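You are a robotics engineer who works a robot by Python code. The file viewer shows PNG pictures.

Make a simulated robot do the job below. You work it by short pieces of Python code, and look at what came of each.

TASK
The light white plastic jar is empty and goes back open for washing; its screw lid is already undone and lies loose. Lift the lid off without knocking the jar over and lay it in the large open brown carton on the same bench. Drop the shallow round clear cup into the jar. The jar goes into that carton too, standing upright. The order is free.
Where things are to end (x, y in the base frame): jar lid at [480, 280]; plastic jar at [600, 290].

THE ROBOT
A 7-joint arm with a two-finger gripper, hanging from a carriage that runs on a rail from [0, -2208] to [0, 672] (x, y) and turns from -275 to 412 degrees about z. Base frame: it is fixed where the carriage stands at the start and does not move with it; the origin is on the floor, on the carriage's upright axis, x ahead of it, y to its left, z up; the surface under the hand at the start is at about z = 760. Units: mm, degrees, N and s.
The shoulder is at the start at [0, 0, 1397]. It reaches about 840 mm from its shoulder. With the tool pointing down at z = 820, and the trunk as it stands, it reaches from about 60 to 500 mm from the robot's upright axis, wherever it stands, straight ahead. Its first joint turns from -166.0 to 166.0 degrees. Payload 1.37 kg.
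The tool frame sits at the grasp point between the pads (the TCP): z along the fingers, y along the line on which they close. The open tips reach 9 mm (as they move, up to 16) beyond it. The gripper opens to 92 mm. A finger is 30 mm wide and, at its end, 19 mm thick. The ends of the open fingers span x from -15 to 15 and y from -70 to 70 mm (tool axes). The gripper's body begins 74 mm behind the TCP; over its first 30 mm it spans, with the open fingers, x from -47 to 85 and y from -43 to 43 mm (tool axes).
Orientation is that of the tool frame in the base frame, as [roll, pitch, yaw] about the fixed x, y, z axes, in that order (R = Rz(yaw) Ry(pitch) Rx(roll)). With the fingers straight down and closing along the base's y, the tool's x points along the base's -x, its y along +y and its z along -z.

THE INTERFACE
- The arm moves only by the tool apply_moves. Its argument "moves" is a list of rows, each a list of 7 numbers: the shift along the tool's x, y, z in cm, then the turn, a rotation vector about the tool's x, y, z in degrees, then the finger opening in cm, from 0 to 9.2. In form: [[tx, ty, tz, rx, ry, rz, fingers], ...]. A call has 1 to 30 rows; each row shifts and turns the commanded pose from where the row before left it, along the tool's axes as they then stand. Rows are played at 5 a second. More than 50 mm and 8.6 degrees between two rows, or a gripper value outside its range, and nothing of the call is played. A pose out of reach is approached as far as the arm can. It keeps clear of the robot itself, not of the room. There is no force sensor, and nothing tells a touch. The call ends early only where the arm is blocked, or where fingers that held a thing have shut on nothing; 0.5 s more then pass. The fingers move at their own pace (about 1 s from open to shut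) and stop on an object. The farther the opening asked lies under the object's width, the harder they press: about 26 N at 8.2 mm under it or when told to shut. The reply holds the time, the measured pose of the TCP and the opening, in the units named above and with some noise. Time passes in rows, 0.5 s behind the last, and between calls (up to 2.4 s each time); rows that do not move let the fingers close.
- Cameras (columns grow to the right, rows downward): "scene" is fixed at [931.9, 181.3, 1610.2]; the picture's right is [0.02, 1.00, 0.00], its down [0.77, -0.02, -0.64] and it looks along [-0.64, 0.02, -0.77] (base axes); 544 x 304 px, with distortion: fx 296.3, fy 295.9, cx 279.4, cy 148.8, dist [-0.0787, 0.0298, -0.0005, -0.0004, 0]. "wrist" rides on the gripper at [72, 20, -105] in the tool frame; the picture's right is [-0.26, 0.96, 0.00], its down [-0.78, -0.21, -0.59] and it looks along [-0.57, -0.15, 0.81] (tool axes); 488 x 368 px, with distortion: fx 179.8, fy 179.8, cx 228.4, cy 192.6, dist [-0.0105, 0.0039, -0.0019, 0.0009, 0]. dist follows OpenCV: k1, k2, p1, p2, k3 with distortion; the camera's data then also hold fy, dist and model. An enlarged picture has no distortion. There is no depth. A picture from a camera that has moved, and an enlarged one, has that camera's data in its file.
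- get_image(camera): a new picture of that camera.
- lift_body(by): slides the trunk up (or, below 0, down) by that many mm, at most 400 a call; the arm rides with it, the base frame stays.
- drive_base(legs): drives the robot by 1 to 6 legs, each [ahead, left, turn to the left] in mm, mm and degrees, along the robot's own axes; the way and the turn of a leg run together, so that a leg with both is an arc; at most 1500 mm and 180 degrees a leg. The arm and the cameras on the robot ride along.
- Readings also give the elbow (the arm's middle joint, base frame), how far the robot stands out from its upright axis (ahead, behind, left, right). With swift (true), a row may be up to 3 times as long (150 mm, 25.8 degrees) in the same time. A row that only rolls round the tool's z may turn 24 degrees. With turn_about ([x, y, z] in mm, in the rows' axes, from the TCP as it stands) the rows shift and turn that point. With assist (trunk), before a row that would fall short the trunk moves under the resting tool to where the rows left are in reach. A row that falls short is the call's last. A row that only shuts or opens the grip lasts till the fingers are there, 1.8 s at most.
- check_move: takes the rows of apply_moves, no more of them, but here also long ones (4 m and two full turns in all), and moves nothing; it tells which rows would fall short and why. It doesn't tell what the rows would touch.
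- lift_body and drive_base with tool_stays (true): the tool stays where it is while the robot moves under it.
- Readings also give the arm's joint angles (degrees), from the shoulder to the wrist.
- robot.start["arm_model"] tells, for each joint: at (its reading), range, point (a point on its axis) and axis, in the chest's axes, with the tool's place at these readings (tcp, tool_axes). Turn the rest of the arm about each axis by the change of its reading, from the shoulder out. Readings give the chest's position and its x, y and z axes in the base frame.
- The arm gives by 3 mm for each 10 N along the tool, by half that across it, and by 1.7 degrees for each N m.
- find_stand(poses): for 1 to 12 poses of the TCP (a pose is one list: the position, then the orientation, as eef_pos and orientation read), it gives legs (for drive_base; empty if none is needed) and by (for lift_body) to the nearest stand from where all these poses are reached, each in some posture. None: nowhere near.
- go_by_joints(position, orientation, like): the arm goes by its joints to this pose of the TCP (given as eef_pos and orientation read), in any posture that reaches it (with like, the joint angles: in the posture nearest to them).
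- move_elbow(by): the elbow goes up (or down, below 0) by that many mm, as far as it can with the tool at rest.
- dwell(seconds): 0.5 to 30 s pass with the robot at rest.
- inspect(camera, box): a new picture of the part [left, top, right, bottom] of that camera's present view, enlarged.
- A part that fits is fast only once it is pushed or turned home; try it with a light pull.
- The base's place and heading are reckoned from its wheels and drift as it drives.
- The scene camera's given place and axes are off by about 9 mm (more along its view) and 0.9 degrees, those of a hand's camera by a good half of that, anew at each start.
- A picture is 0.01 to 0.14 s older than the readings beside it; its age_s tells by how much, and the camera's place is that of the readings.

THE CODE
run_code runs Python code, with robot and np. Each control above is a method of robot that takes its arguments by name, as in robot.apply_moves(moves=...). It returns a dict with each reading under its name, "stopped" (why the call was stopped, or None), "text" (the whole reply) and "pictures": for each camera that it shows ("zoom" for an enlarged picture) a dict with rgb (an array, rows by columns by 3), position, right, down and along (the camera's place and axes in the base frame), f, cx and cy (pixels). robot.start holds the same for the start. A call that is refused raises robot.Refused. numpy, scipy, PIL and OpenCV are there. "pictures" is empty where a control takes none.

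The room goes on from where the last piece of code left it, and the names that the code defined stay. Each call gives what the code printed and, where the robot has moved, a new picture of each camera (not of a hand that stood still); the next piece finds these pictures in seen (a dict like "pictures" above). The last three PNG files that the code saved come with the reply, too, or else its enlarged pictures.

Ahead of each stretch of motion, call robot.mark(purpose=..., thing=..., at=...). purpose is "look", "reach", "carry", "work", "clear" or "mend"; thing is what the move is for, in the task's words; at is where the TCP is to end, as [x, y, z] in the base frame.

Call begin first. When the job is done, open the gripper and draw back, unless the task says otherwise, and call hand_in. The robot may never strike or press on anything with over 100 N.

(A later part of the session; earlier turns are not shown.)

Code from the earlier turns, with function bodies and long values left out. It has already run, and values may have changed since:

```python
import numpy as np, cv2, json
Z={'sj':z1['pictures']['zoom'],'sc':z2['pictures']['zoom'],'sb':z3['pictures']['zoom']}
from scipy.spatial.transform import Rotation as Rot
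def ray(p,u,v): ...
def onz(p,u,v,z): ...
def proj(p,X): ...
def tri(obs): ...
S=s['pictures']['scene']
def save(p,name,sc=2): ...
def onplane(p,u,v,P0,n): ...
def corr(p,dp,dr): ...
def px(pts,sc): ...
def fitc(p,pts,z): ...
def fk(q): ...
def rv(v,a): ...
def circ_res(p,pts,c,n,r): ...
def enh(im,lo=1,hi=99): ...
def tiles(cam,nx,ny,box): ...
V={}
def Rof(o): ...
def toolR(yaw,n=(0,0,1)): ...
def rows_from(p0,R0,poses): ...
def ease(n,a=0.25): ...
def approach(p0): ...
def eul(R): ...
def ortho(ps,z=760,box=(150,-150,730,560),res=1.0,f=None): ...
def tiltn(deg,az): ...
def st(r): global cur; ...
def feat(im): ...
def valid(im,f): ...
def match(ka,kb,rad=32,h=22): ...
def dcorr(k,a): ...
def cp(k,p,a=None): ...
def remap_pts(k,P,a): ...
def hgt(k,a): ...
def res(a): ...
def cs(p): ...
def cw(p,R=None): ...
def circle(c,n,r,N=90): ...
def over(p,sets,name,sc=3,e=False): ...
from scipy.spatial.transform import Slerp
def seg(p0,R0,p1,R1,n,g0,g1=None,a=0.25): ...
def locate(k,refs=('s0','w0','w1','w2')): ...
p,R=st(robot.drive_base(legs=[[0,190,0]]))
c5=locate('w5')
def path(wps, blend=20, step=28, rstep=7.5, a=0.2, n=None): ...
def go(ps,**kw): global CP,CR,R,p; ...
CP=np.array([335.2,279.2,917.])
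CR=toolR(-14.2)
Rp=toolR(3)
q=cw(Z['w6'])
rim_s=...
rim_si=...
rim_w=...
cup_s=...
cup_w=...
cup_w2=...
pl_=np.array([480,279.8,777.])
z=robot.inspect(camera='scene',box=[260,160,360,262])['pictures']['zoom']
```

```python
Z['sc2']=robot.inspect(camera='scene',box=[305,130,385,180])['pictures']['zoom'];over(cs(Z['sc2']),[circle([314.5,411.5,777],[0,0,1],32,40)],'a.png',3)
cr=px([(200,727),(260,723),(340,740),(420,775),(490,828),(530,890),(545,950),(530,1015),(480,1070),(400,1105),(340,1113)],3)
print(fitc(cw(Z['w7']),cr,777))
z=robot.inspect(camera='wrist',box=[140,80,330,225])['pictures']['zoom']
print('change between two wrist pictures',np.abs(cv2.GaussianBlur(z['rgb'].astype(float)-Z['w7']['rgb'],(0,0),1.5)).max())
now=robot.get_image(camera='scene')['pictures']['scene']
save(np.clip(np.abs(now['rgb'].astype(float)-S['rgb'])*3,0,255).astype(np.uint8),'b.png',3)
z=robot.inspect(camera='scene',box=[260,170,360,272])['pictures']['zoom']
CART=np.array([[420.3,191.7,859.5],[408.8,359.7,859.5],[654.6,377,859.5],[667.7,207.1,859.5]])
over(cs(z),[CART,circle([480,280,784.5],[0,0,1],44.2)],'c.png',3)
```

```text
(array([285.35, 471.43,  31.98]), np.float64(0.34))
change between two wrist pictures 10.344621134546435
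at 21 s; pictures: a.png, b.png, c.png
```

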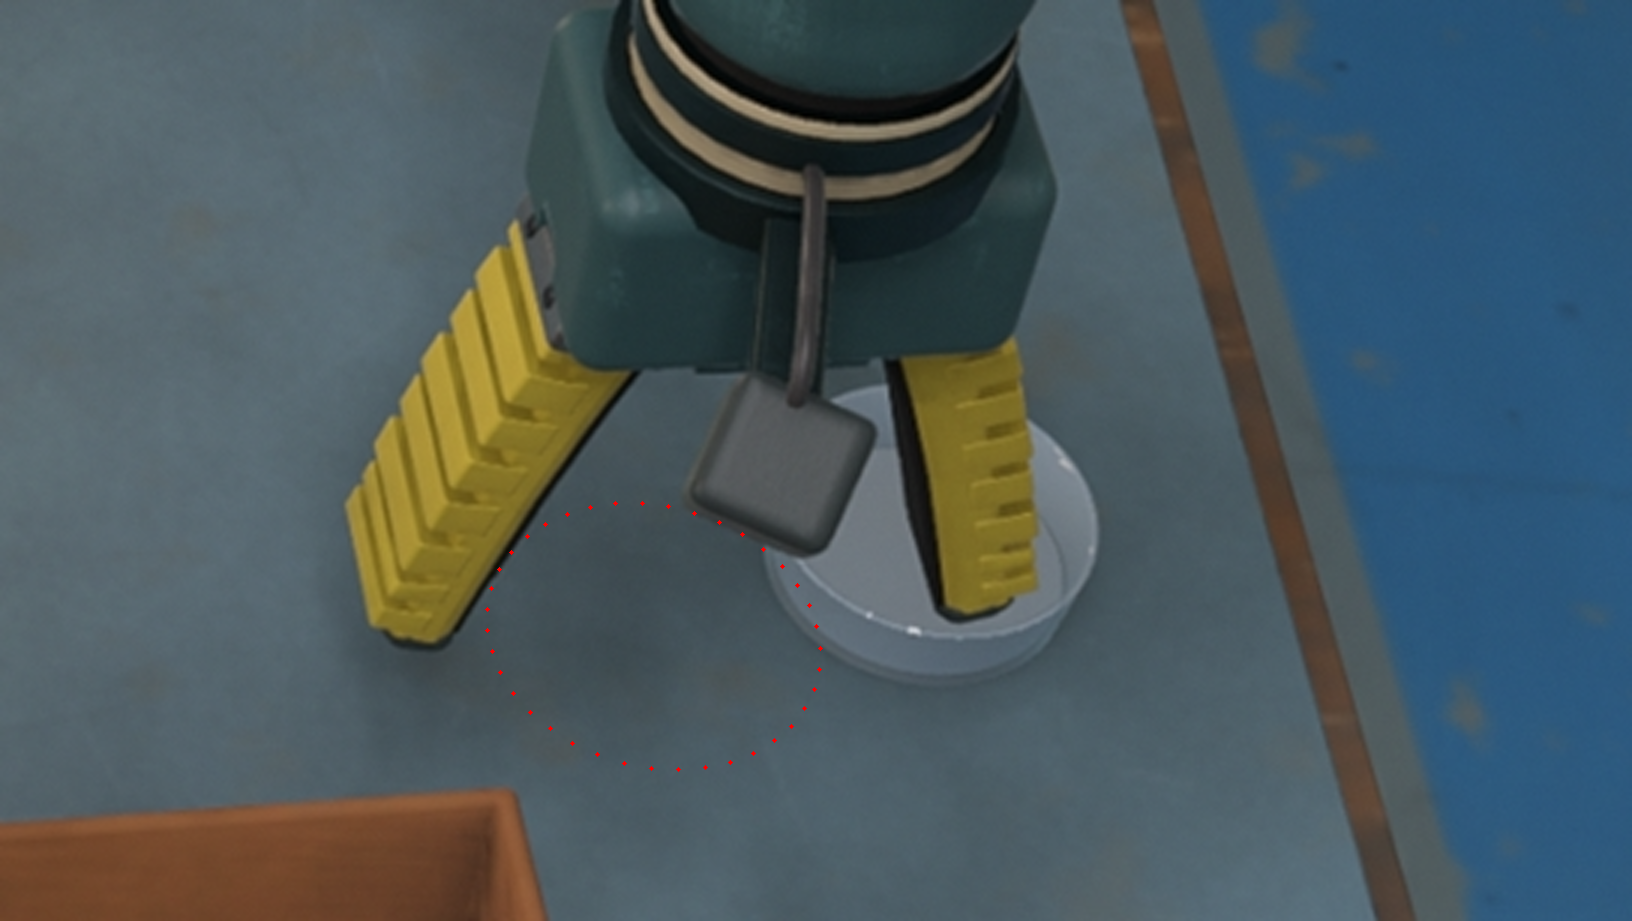

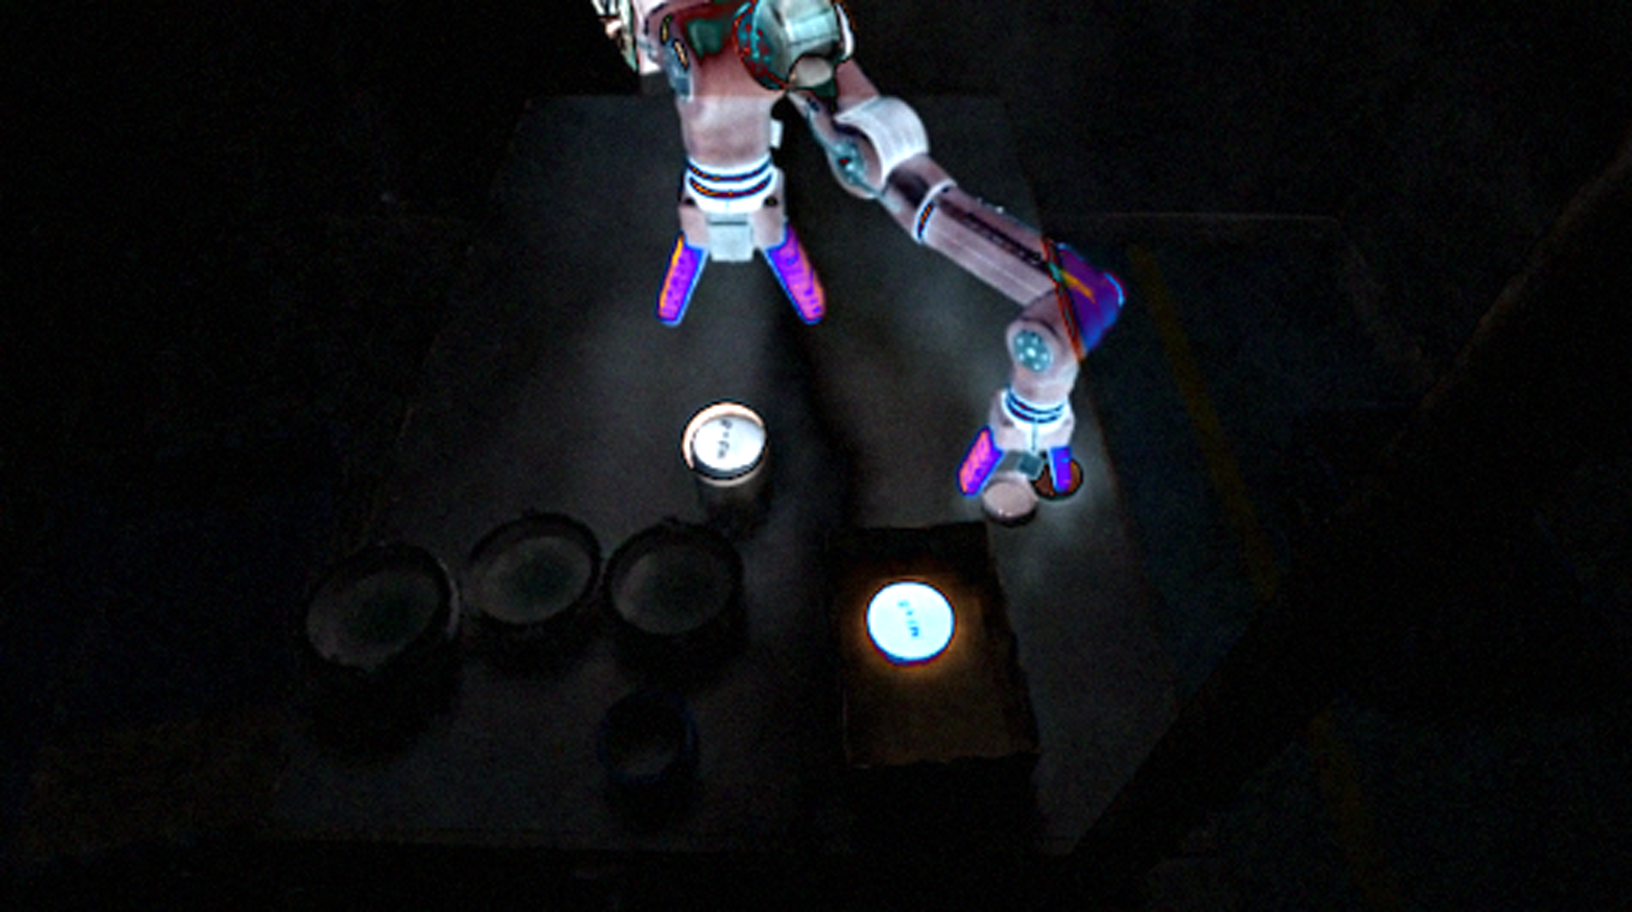

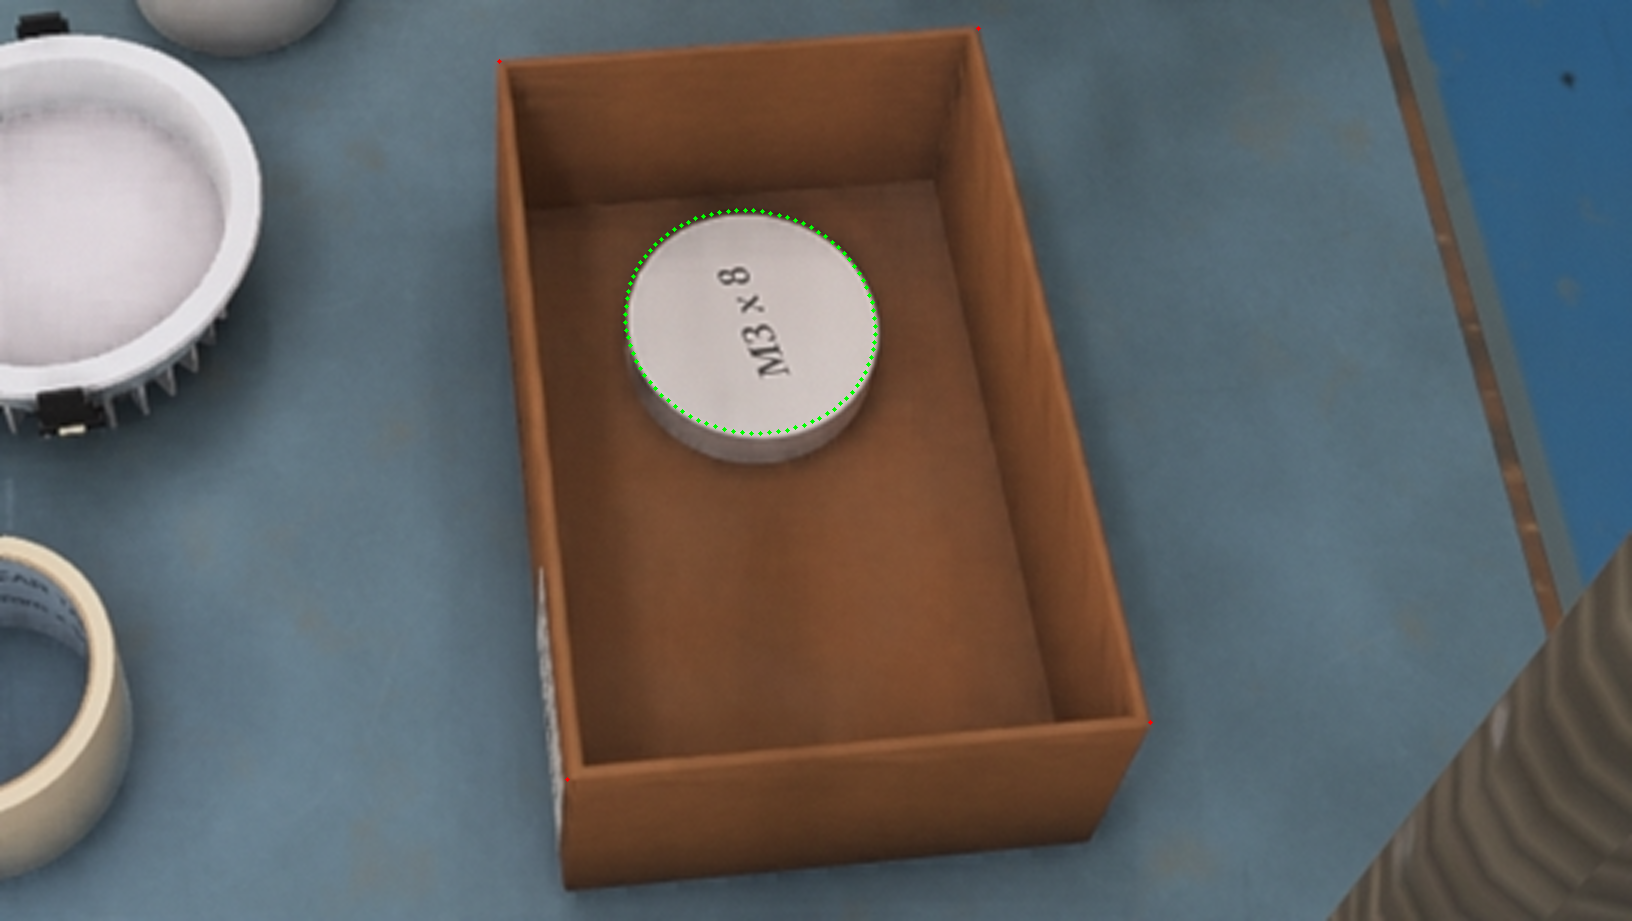

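```python
print(fitc(cs(Z['sc2']),px([(835,399),(885,385),(1040,428),(1085,480),(1099,535),(1080,590),(1025,627),(950,638),(870,618),(805,572)],3),777))
robot.mark(purpose='reach',thing='shallow round clear cup',at=[285.5,471,779])
go(path([(CP,CR,82),([285.7,470.4,803],Rp,82)],step=24,a=0.3))
Z['w8']=robot.inspect(camera='wrist',box=[140,80,330,225])['pictures']['zoom'];over(cw(Z['w8']),[circle([285.4,471.2,777],[0,0,1],32,40)],'b.png',3)
```

```text
(array([284.78, 471.73,  31.88]), np.float64(0.26))
4 rows
stopped None | pos [286.4, 470.7, 804.1] ori [-179.5, -0.3, 2.8] gap 81.2 q [-53.1, -13.9, 64.0, 36.6, 0.0, -86.1, -129.8] chest [-0.4, 191.5, 1303.6] elbow [63.2, 276.1, 1079.0] t 22.7
measured-aim [0.7 0.3 1.1] [ 0.51 -0.27 -0.2 ]
at 23 s; pictures: scene, wrist, b.png
```

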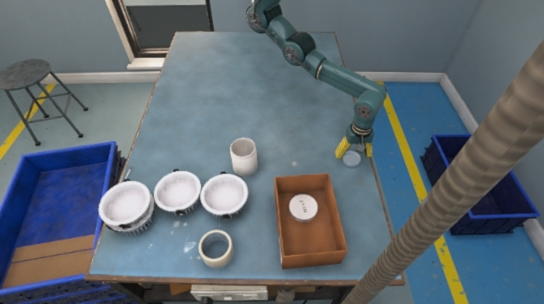

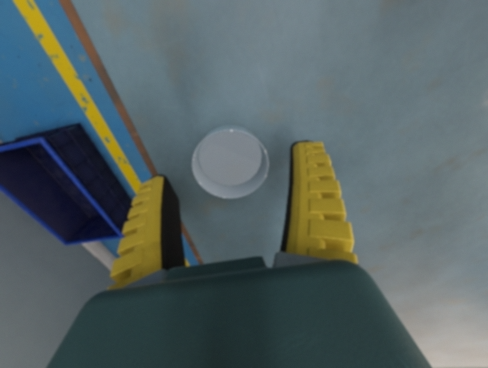

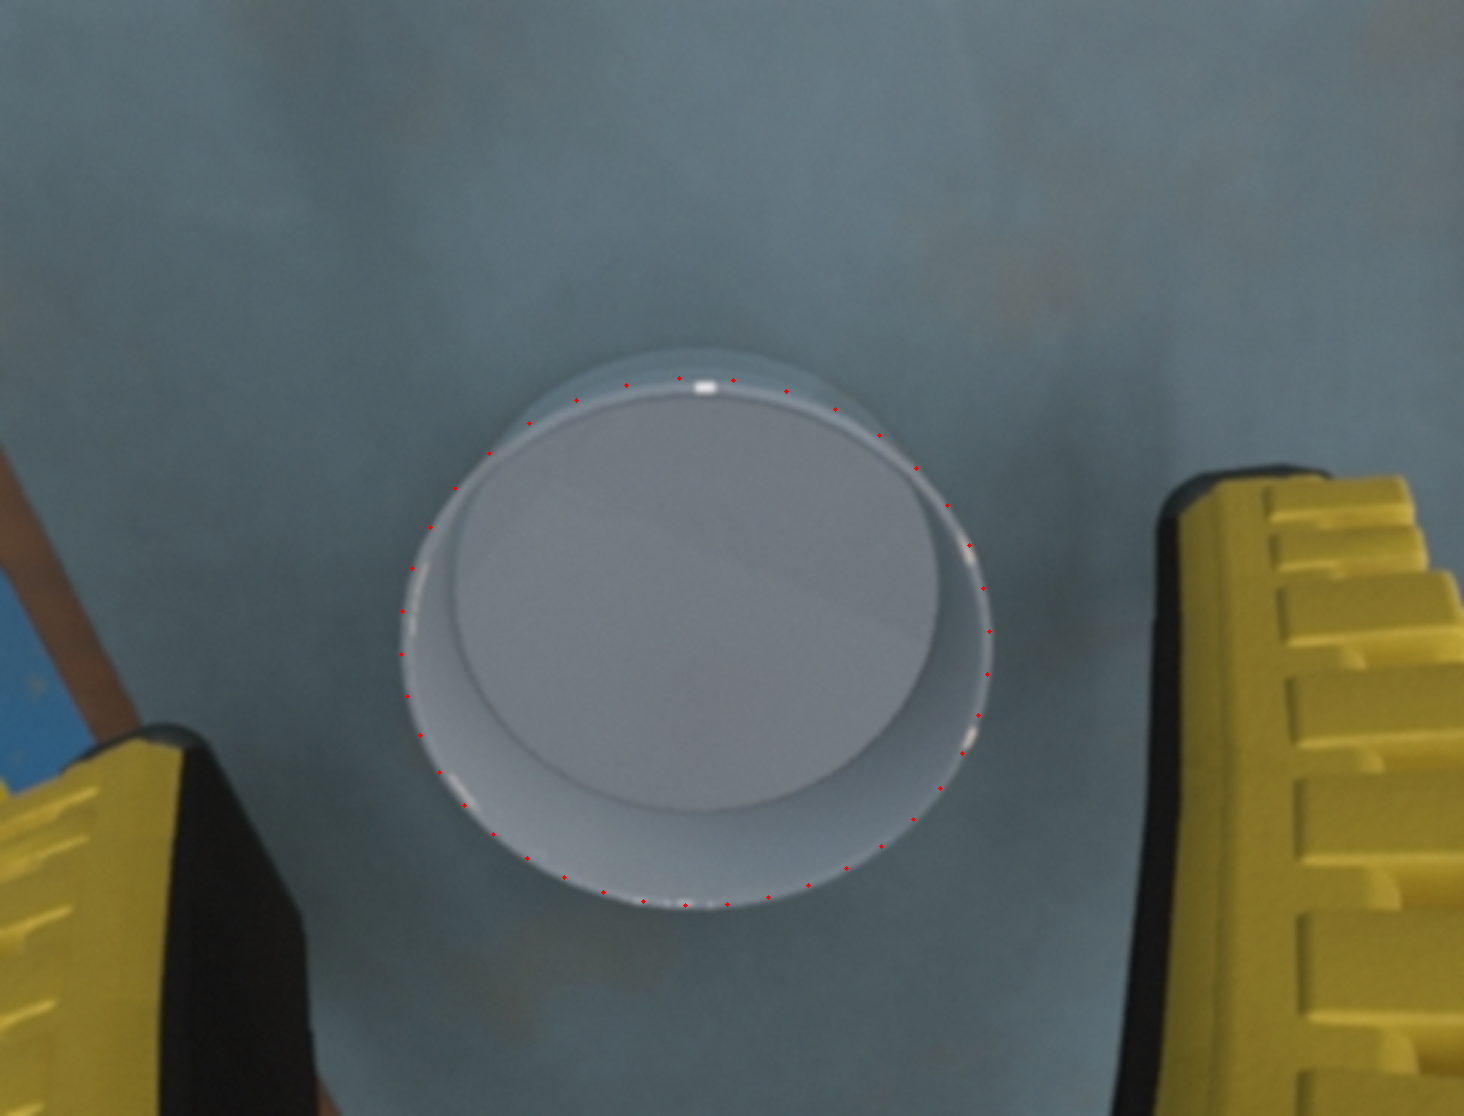

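```python
pc=np.array([285.2,470.6,778.7])
go(seg(CP,CR,pc,Rp,3,82,a=0.01)+[(pc,Rp,82),(pc,Rp,58.5)])
Z['w9']=robot.inspect(camera='wrist',box=[140,100,330,245])['pictures']['zoom'];over(cw(Z['w9']),[circle([285.2,471.2,777],[0,0,1],32,40)],'b.png',2)
z=robot.inspect(camera='scene',box=[320,130,390,180])['pictures']['zoom'];over(cs(z),[circle([285,471.5,777],[0,0,1],32,40)],'a.png',2)
zs=robot.inspect(camera='scene',box=[220,130,266,180])['pictures']['zoom'];over(cs(zs),[circle([307.2,90,867.3],[0,0,1],41.3)],'c.png',2)
```

```text
5 rows
stopped None | pos [286.5, 471.3, 780.6] ori [-179.5, -0.4, 2.8] gap 60.0 q [-53.2, -11.7, 60.1, 34.5, 0.0, -82.3, -129.6] chest [-0.4, 191.6, 1303.6] elbow [63.3, 277.6, 1071.3] t 24.4
measured-aim [1.3 0.7 1.9] [ 0.52 -0.37 -0.2 ]
at 24 s; pictures: scene, wrist, b.png, a.png, c.png
```

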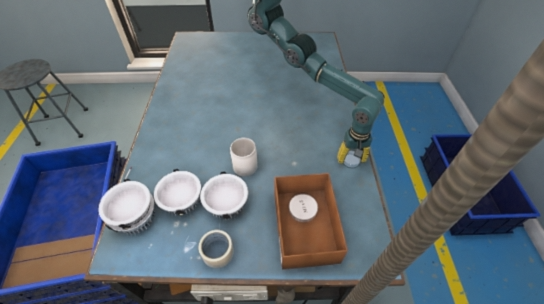

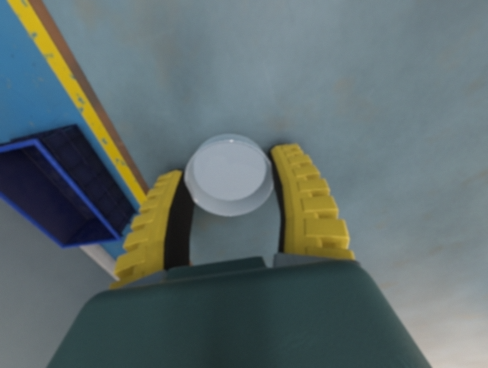

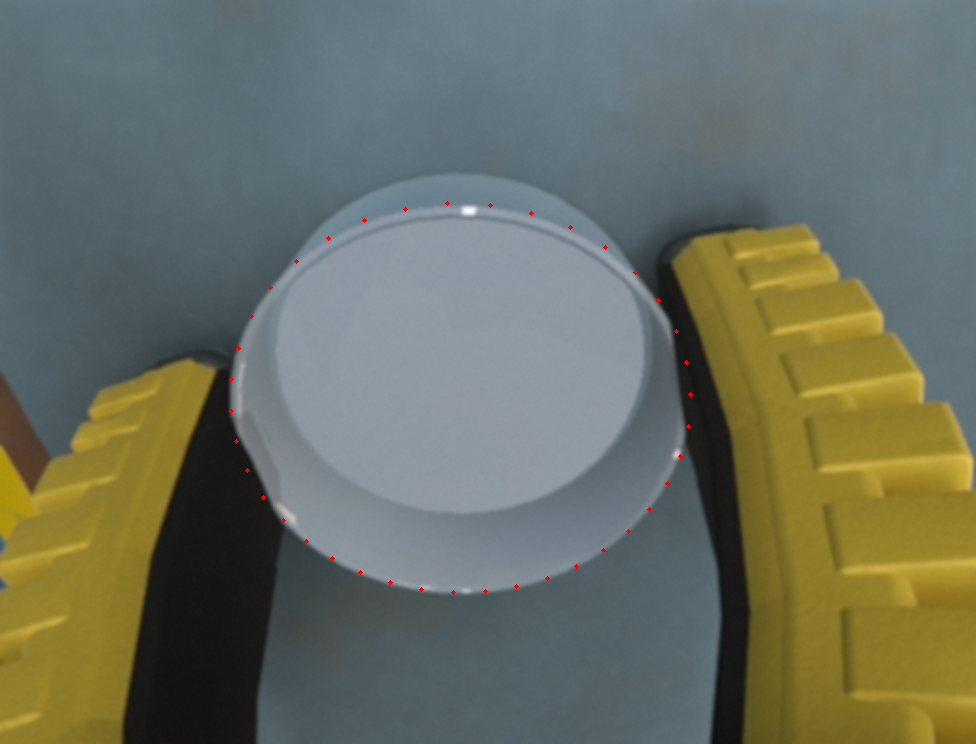

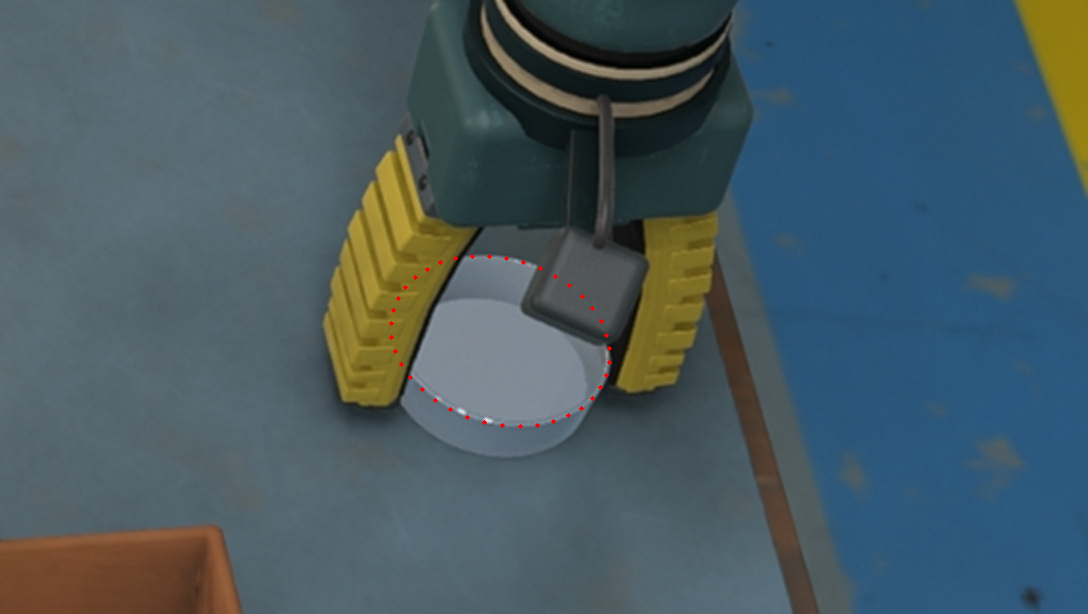

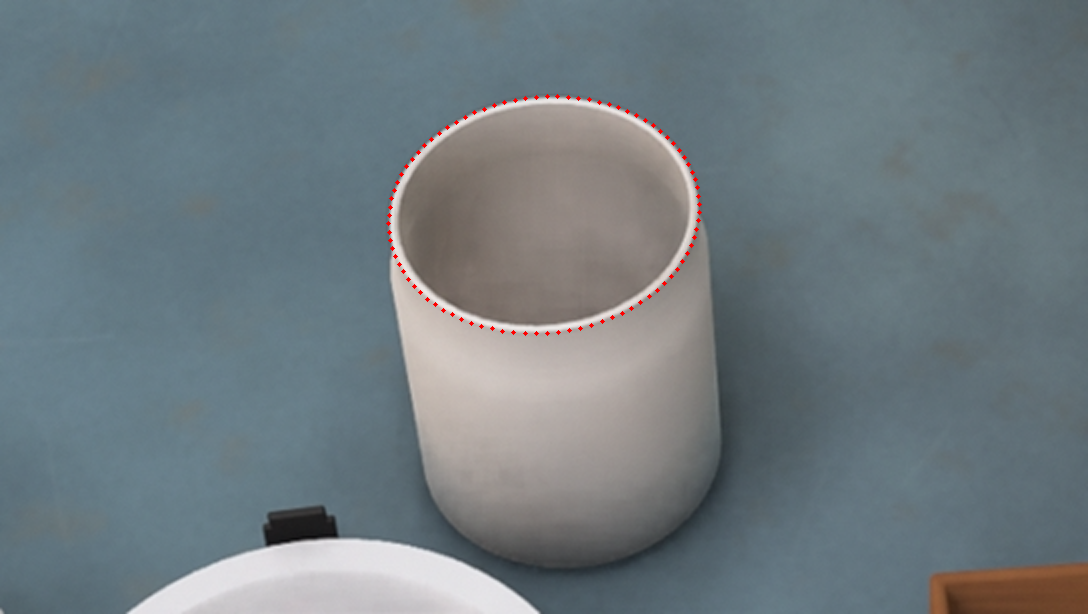

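```python
Rj=toolR(-24)
ps=path([(CP,CR,58.5),([285.2,470.6,825],Rp,58.5),([300,250,915],toolR(-13),58.5),([307.3,90,915],Rj,58.5),([307.3,90,902],Rj,58.5)],blend=30,step=32)
c=robot.check_move(moves=rows_from(CP,CR,ps))['text'];print(c)
if c.startswith('every'):
    robot.mark(purpose='carry',thing='shallow round clear cup',at=[307,90,885])
    go(ps)
    Z['w10']=robot.inspect(camera='wrist',box=[140,100,330,245])['pictures']['zoom'];over(cw(Z['w10']),[circle([307.2,90,867.3],[0,0,1],41.3,40)],'b.png',2)
    zs=robot.inspect(camera='scene',box=[220,118,266,168])['pictures']['zoom'];over(cs(zs),[circle([307.2,90,867.3],[0,0,1],41.3,40),circle([307.2,90,899],[0,0,1],32,40)],'c.png',3)
```

```text
every row is in reach
18 rows
stopped None | pos [309.2, 90.3, 900.8] ori [-179.4, 0.2, -23.9] gap 60.0 q [7.9, -40.3, 81.8, 61.7, 0.5, -103.3, -164.0] chest [-0.5, 191.7, 1303.6] elbow [26.6, 187.1, 1091.8] t 28.3
measured-aim [ 1.9  0.3 -1.2] [ 0.63 -0.06  0.1 ]
at 28 s; pictures: scene, wrist, b.png, c.png
```

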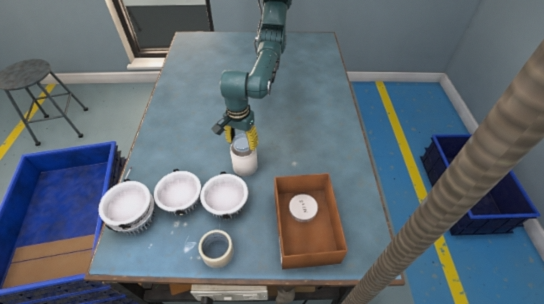

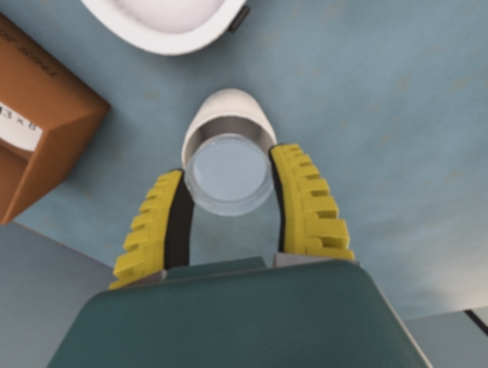

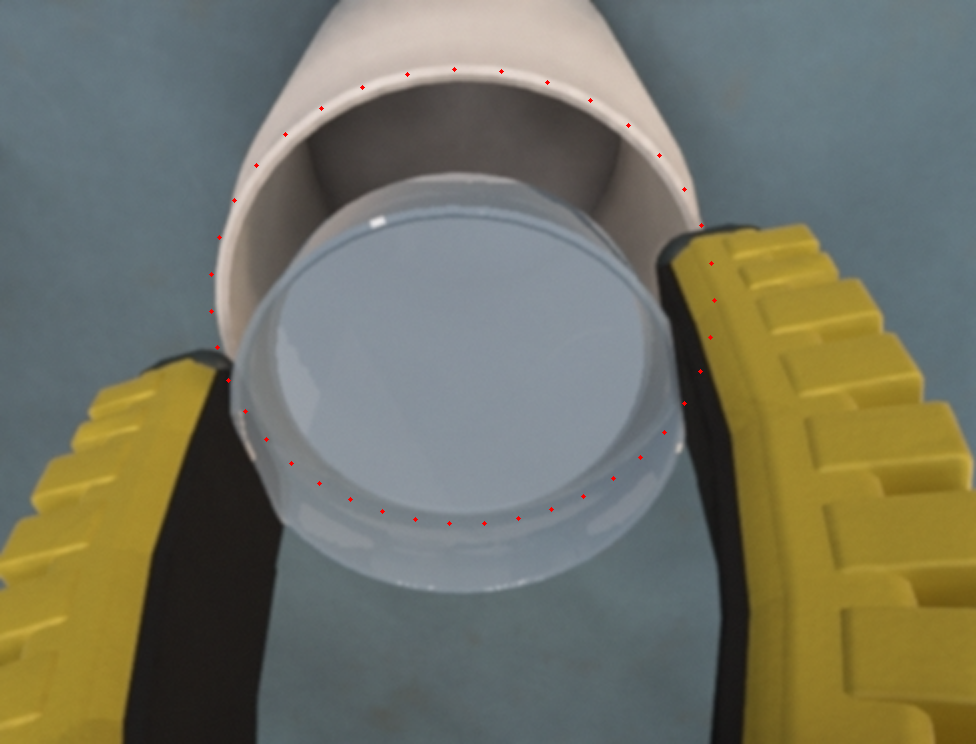

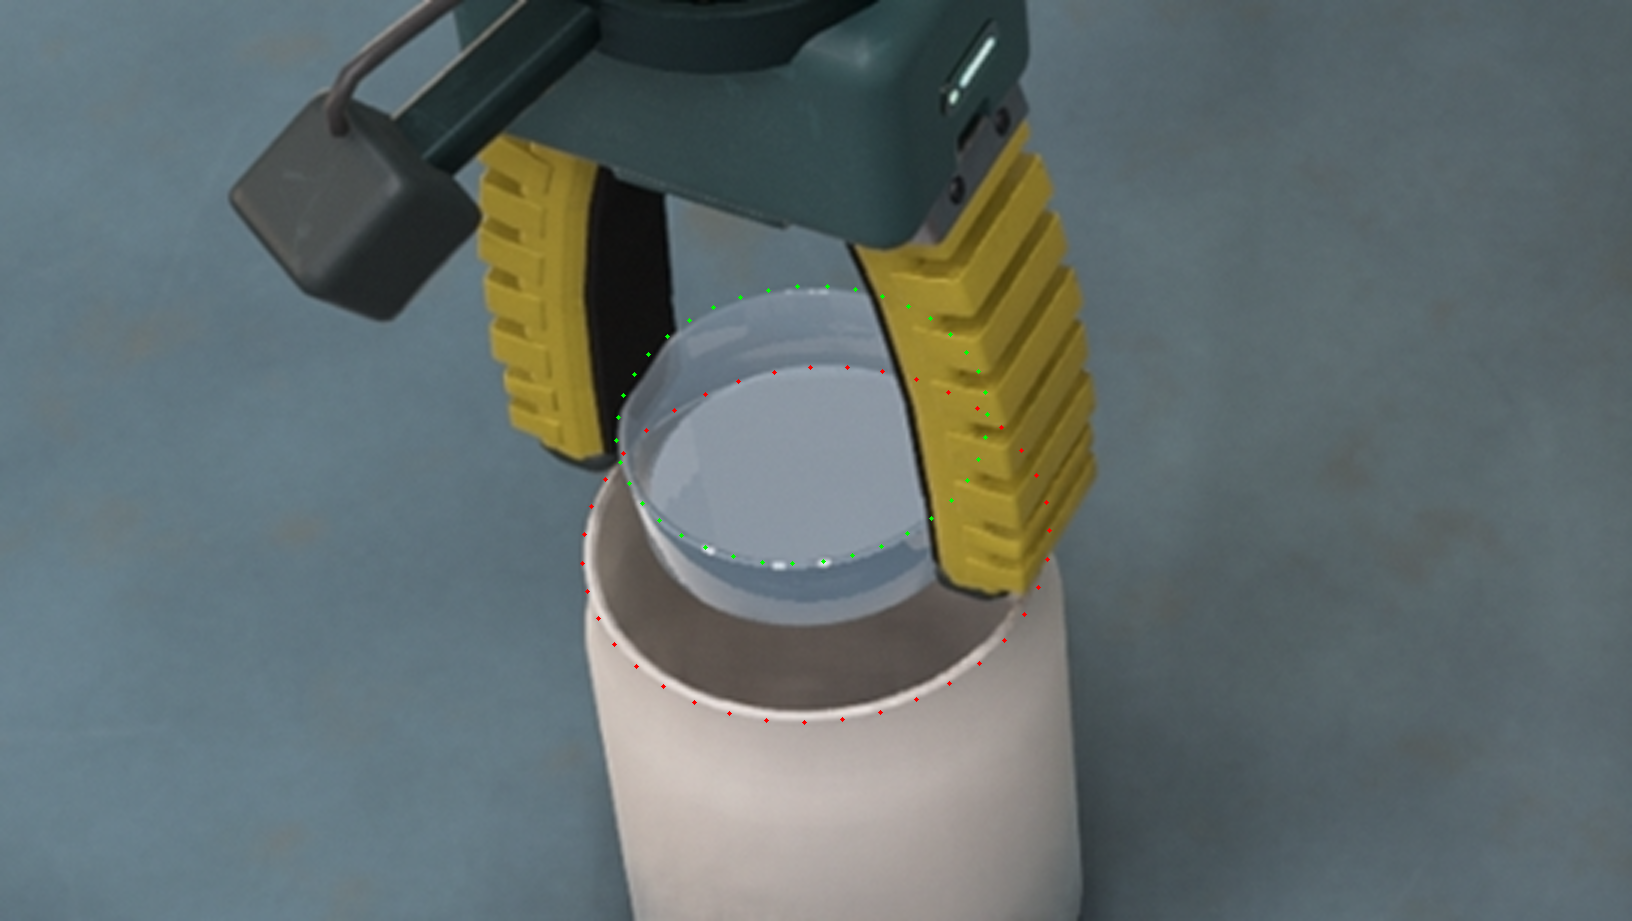

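```python
pd=np.array([306.8,90,885.])
go([(np.array([307,90,894.]),Rj,58.5),(np.array([306.8,90,887.5]),Rj,58.5),(pd,Rj,58.5),(pd,Rj,58.5)])
robot.mark(purpose='clear',thing='shallow round clear cup',at=[307,90,885])
go([(pd,Rj,92)])
Z['w11']=robot.inspect(camera='wrist',box=[130,80,330,230])['pictures']['zoom'];over(cw(Z['w11']),[circle([307.2,90,867.3],[0,0,1],41.3,40)],'b.png',2,e=True)
zs=robot.inspect(camera='scene',box=[220,128,266,178])['pictures']['zoom'];over(cs(zs),[circle([307.2,90,867.3],[0,0,1],41.3,40)],'c.png',2)
TH=16
Rg=toolR(-24,tiltn(TH,180-24));Re=toolR(0,tiltn(TH,180))
pg=np.array([307.2,90,859.5]);pe=np.array([600,289,865.])
wps=[(pg,Rg,75),(pg+[0,0,50],Rg,75),([355,125,990],toolR(-20,tiltn(TH,160)),75),([600,289,990],Re,75),(pe,Re,75)]
ps=[(pg,Rg,92)]+path(wps,blend=30,step=32)
print(len(ps),robot.check_move(moves=rows_from(CP,CR,ps))['text'])
```

```text
4 rows
stopped None | pos [307.6, 90.2, 883.2] ori [-179.5, 0.1, -23.9] gap 60.0 q [7.6, -40.2, 80.0, 61.0, 0.4, -100.8, -163.8] chest [-0.5, 191.6, 1303.6] elbow [25.1, 187.9, 1085.8] t 29.2
measured-aim [ 0.8  0.2 -1.8] [ 0.5  -0.11  0.1 ]
1 rows
stopped None | pos [307.6, 90.1, 883.0] ori [-179.8, 0.3, -23.8] gap 91.5 q [7.6, -40.2, 80.0, 61.0, 0.4, -100.8, -163.7] chest [-0.4, 191.6, 1303.5] elbow [25.1, 187.9, 1085.8] t 30.0
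measured-aim [ 0.8  0.1 -2. ] [0.3  0.19 0.2 ]
23 every row is in reach
at 30 s; pictures: scene, wrist, b.png, c.png
```

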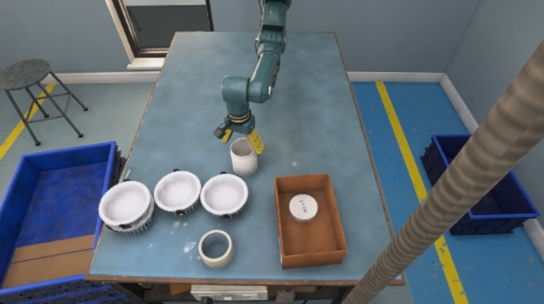

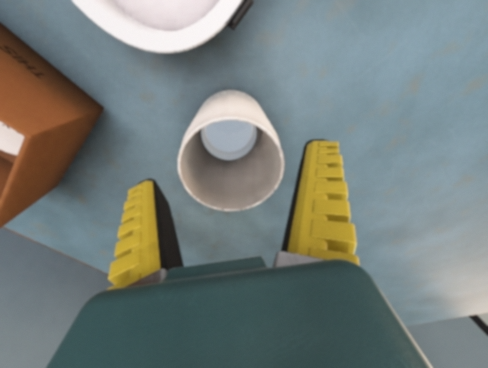

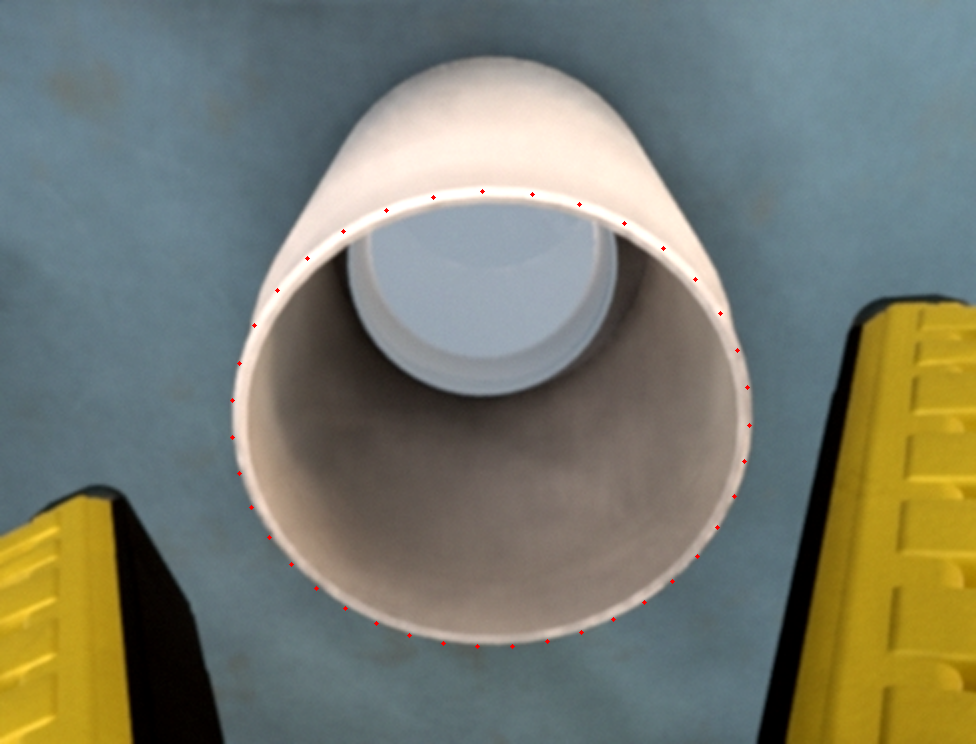

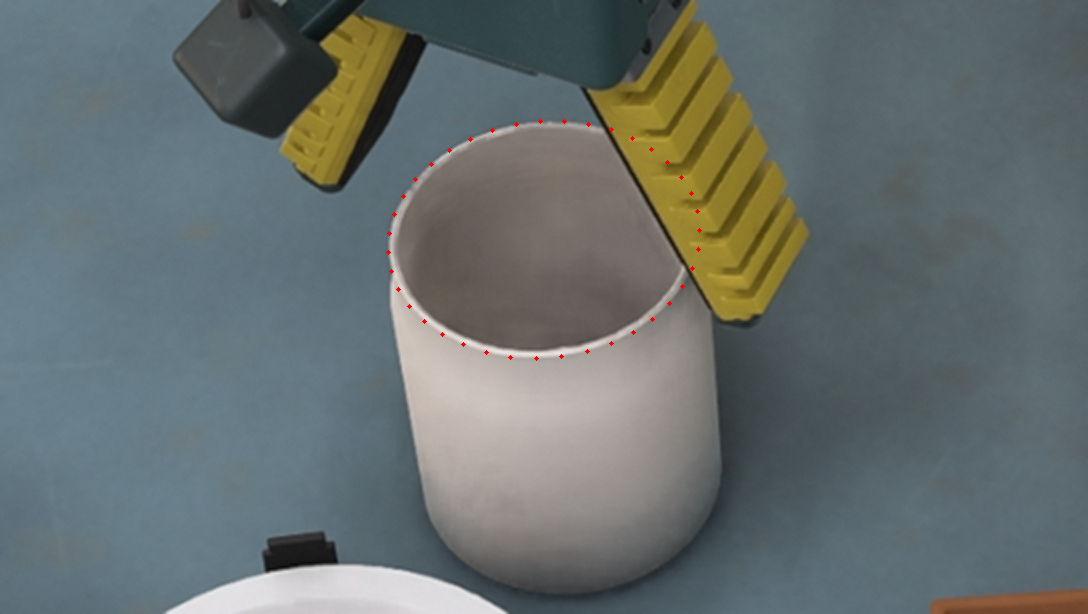

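```python
pg=np.array([307.2,89.8,862.])
robot.mark(purpose='reach',thing='plastic jar',at=[307,90,861])
go(seg(CP,CR,pg,Rg,5,92,a=0.3))
zs=robot.inspect(camera='scene',box=[220,128,266,178])['pictures']['zoom']
over(cs(zs),[circle([307.2,90,867.3],[0,0,1],41.3,40)],'a.png',2)
z=robot.inspect(camera='wrist',box=[120,70,340,240])['pictures']['zoom'];over(cw(z),[circle([307.2,90,867.3],[0,0,1],41.3,40)],'b.png',2)
print(R.T@(np.array([307.2,90,867.3])-p))
```

```text
5 rows
stopped None | pos [307.5, 89.9, 861.7] ori [-179.6, -16.0, -24.2] gap 91.5 q [3.8, -53.8, 75.1, 73.8, -5.2, -80.0, -159.5] chest [-0.5, 191.6, 1303.6] elbow [-36.4, 194.6, 1078.8] t 31.6
measured-aim [ 0.3  0.1 -0.3] [ 0.35 -0.16 -0.09]
[ 1.24 -0.01 -5.47]
at 32 s; pictures: scene, wrist, a.png, b.png
```

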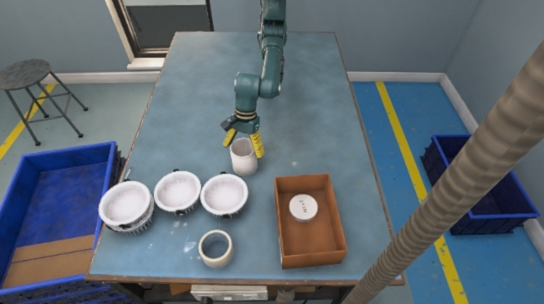

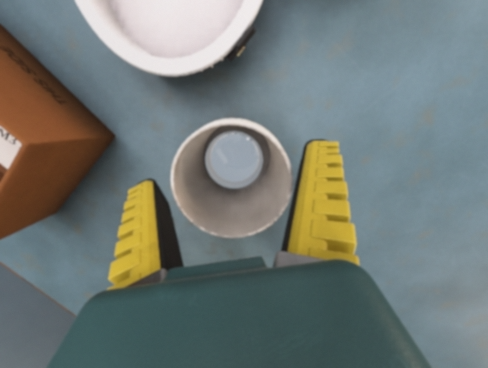

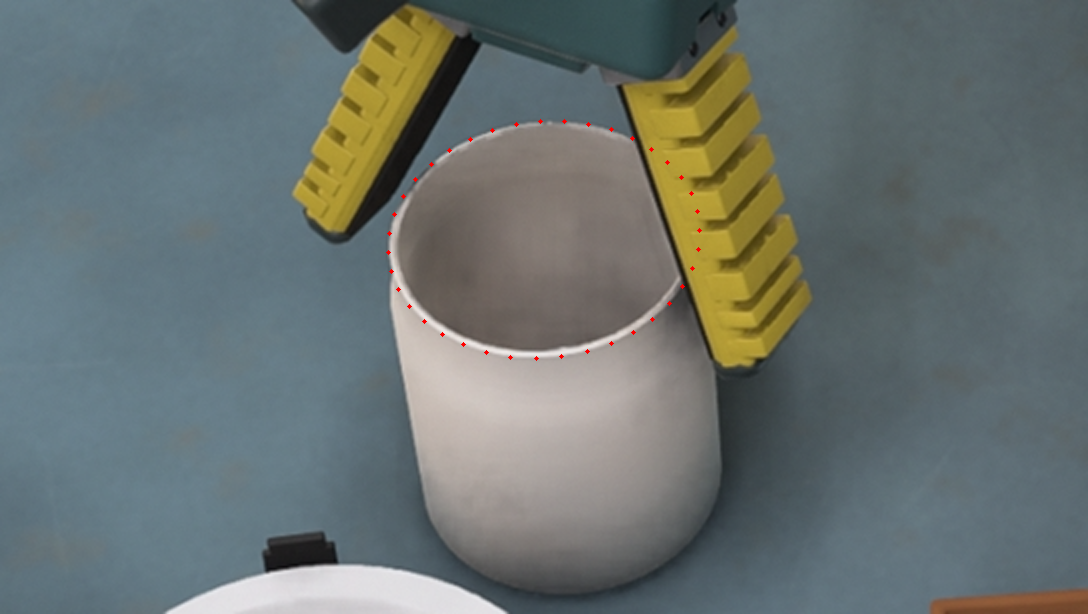

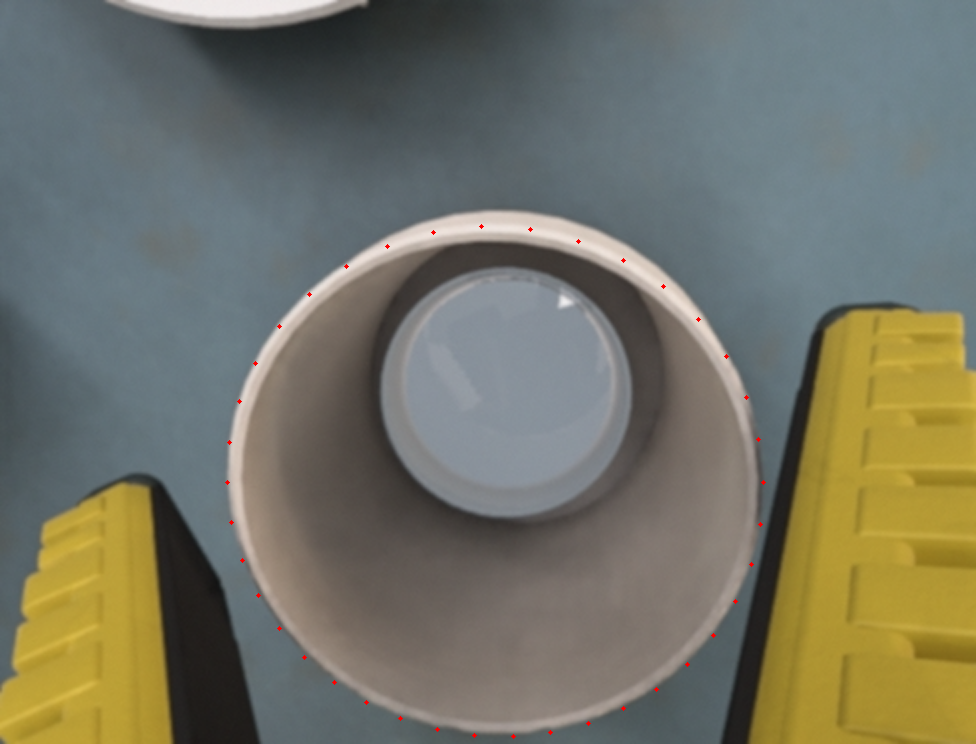

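```python
G=73
go([(pg,Rg,G)])
Z['w12']=z=robot.inspect(camera='wrist',box=[120,70,340,240])['pictures']['zoom'];over(cw(z),[circle([307.2,90,867.3],[0,0,1],41.3,40)],'b.png',2)
zs=robot.inspect(camera='scene',box=[220,128,266,178])['pictures']['zoom']
over(cs(zs),[circle([307.2,90,867.3],[0,0,1],41.3,40),circle([306.2,90.3,761],[0,0,1],42.9,40)],'a.png',2)
z=robot.inspect(camera='scene',box=[260,170,360,272])['pictures']['zoom'];over(cs(z),[CART],'c.png',2)
wps=[(pg,Rg,G),(pg+[0,0,95],Rg,G),([350,120,992],toolR(-21,tiltn(TH,159)),G),([599,288,992],Re,G),([599,288,978],Re,G)]
psj=path(wps,blend=30,step=26,a=0.25)
print(len(psj),robot.check_move(moves=rows_from(CP,CR,psj+[(np.array([600,289,865.]),Re,G)]))['text'])
```

```text
1 rows
stopped None | pos [307.5, 90.2, 861.4] ori [-179.5, -16.0, -24.2] gap 80.8 q [3.9, -53.8, 75.1, 73.8, -5.0, -80.0, -159.5] chest [-0.4, 191.6, 1303.6] elbow [-36.4, 194.6, 1078.8] t 32.4
measured-aim [ 0.3  0.4 -0.6] [ 0.44 -0.2  -0.06]
24 every row is in reach
at 32 s; pictures: scene, wrist, b.png, a.png, c.png
```

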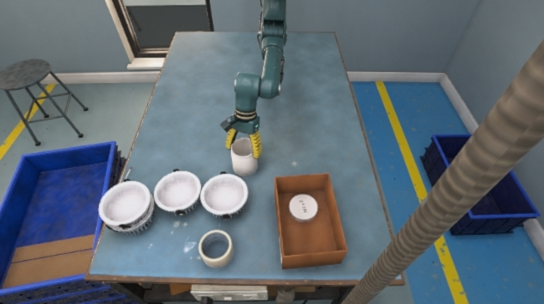

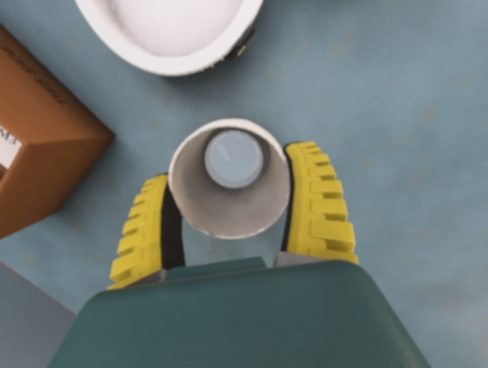

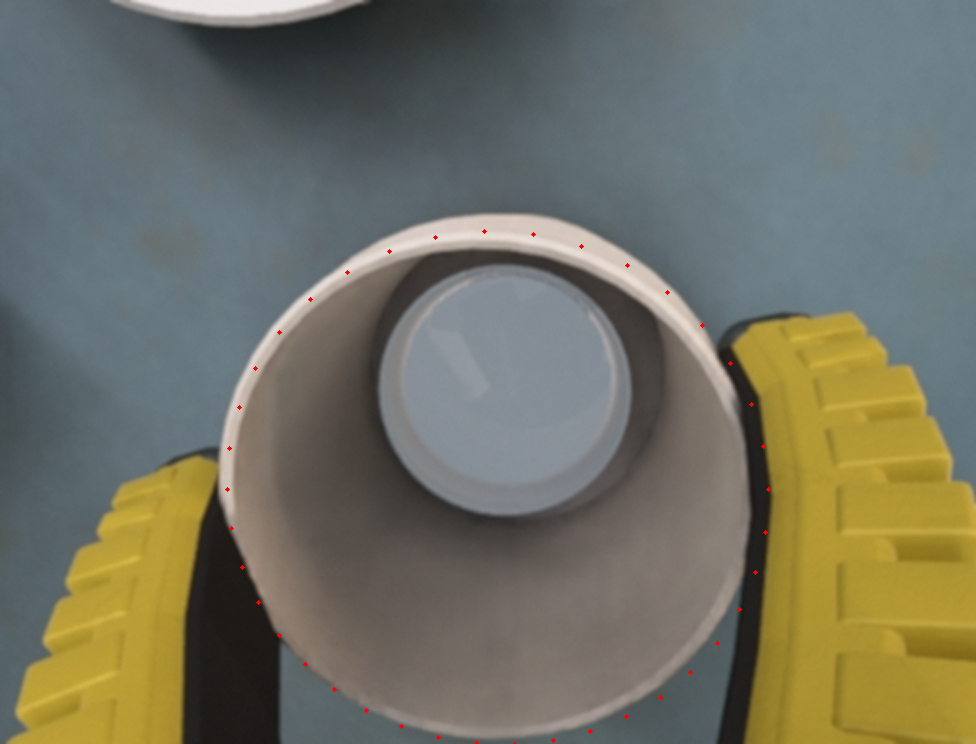

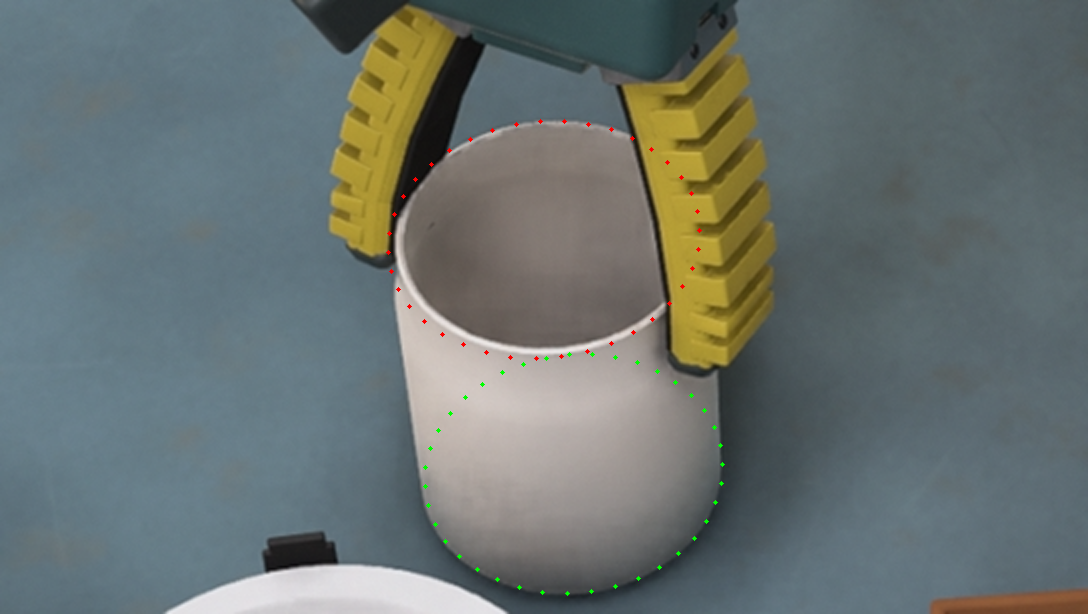

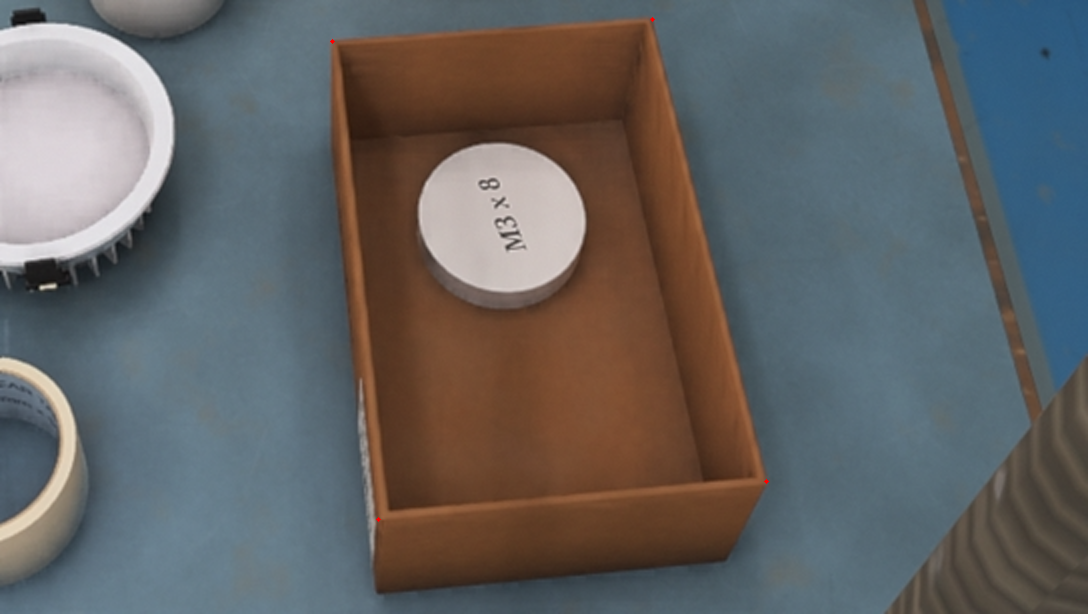

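```python
robot.mark(purpose='carry',thing='plastic jar',at=[600,290,867])
go(psj)
def edges(C,n=25): return np.vstack([np.linspace(C[i],C[(i+1)%4],n) for i in range(4)])
Z['w13']=z=robot.inspect(camera='wrist',box=[120,70,340,240])['pictures']['zoom'];over(cw(z),[edges(CART)],'b.png',2)
Z['s13']=zs=robot.inspect(camera='scene',box=[260,185,370,272])['pictures']['zoom']
over(cs(zs),[circle(p+[0,0,6],[0,0,1],41.3,40),circle(p-[0,0,100.5],[0,0,1],42.9,40),CART],'a.png',3)
```

```text
24 rows
stopped None | pos [600.6, 286.6, 979.8] ori [-179.6, -15.9, -0.2] gap 80.8 q [-16.4, 35.8, 43.8, 18.7, -4.2, -82.9, -163.5] chest [-0.3, 191.6, 1302.1] elbow [244.6, 263.0, 1182.2] t 37.7
measured-aim [ 1.6 -1.4  1.8] [ 0.38  0.1  -0.09]
at 38 s; pictures: scene, wrist, b.png, a.png
```

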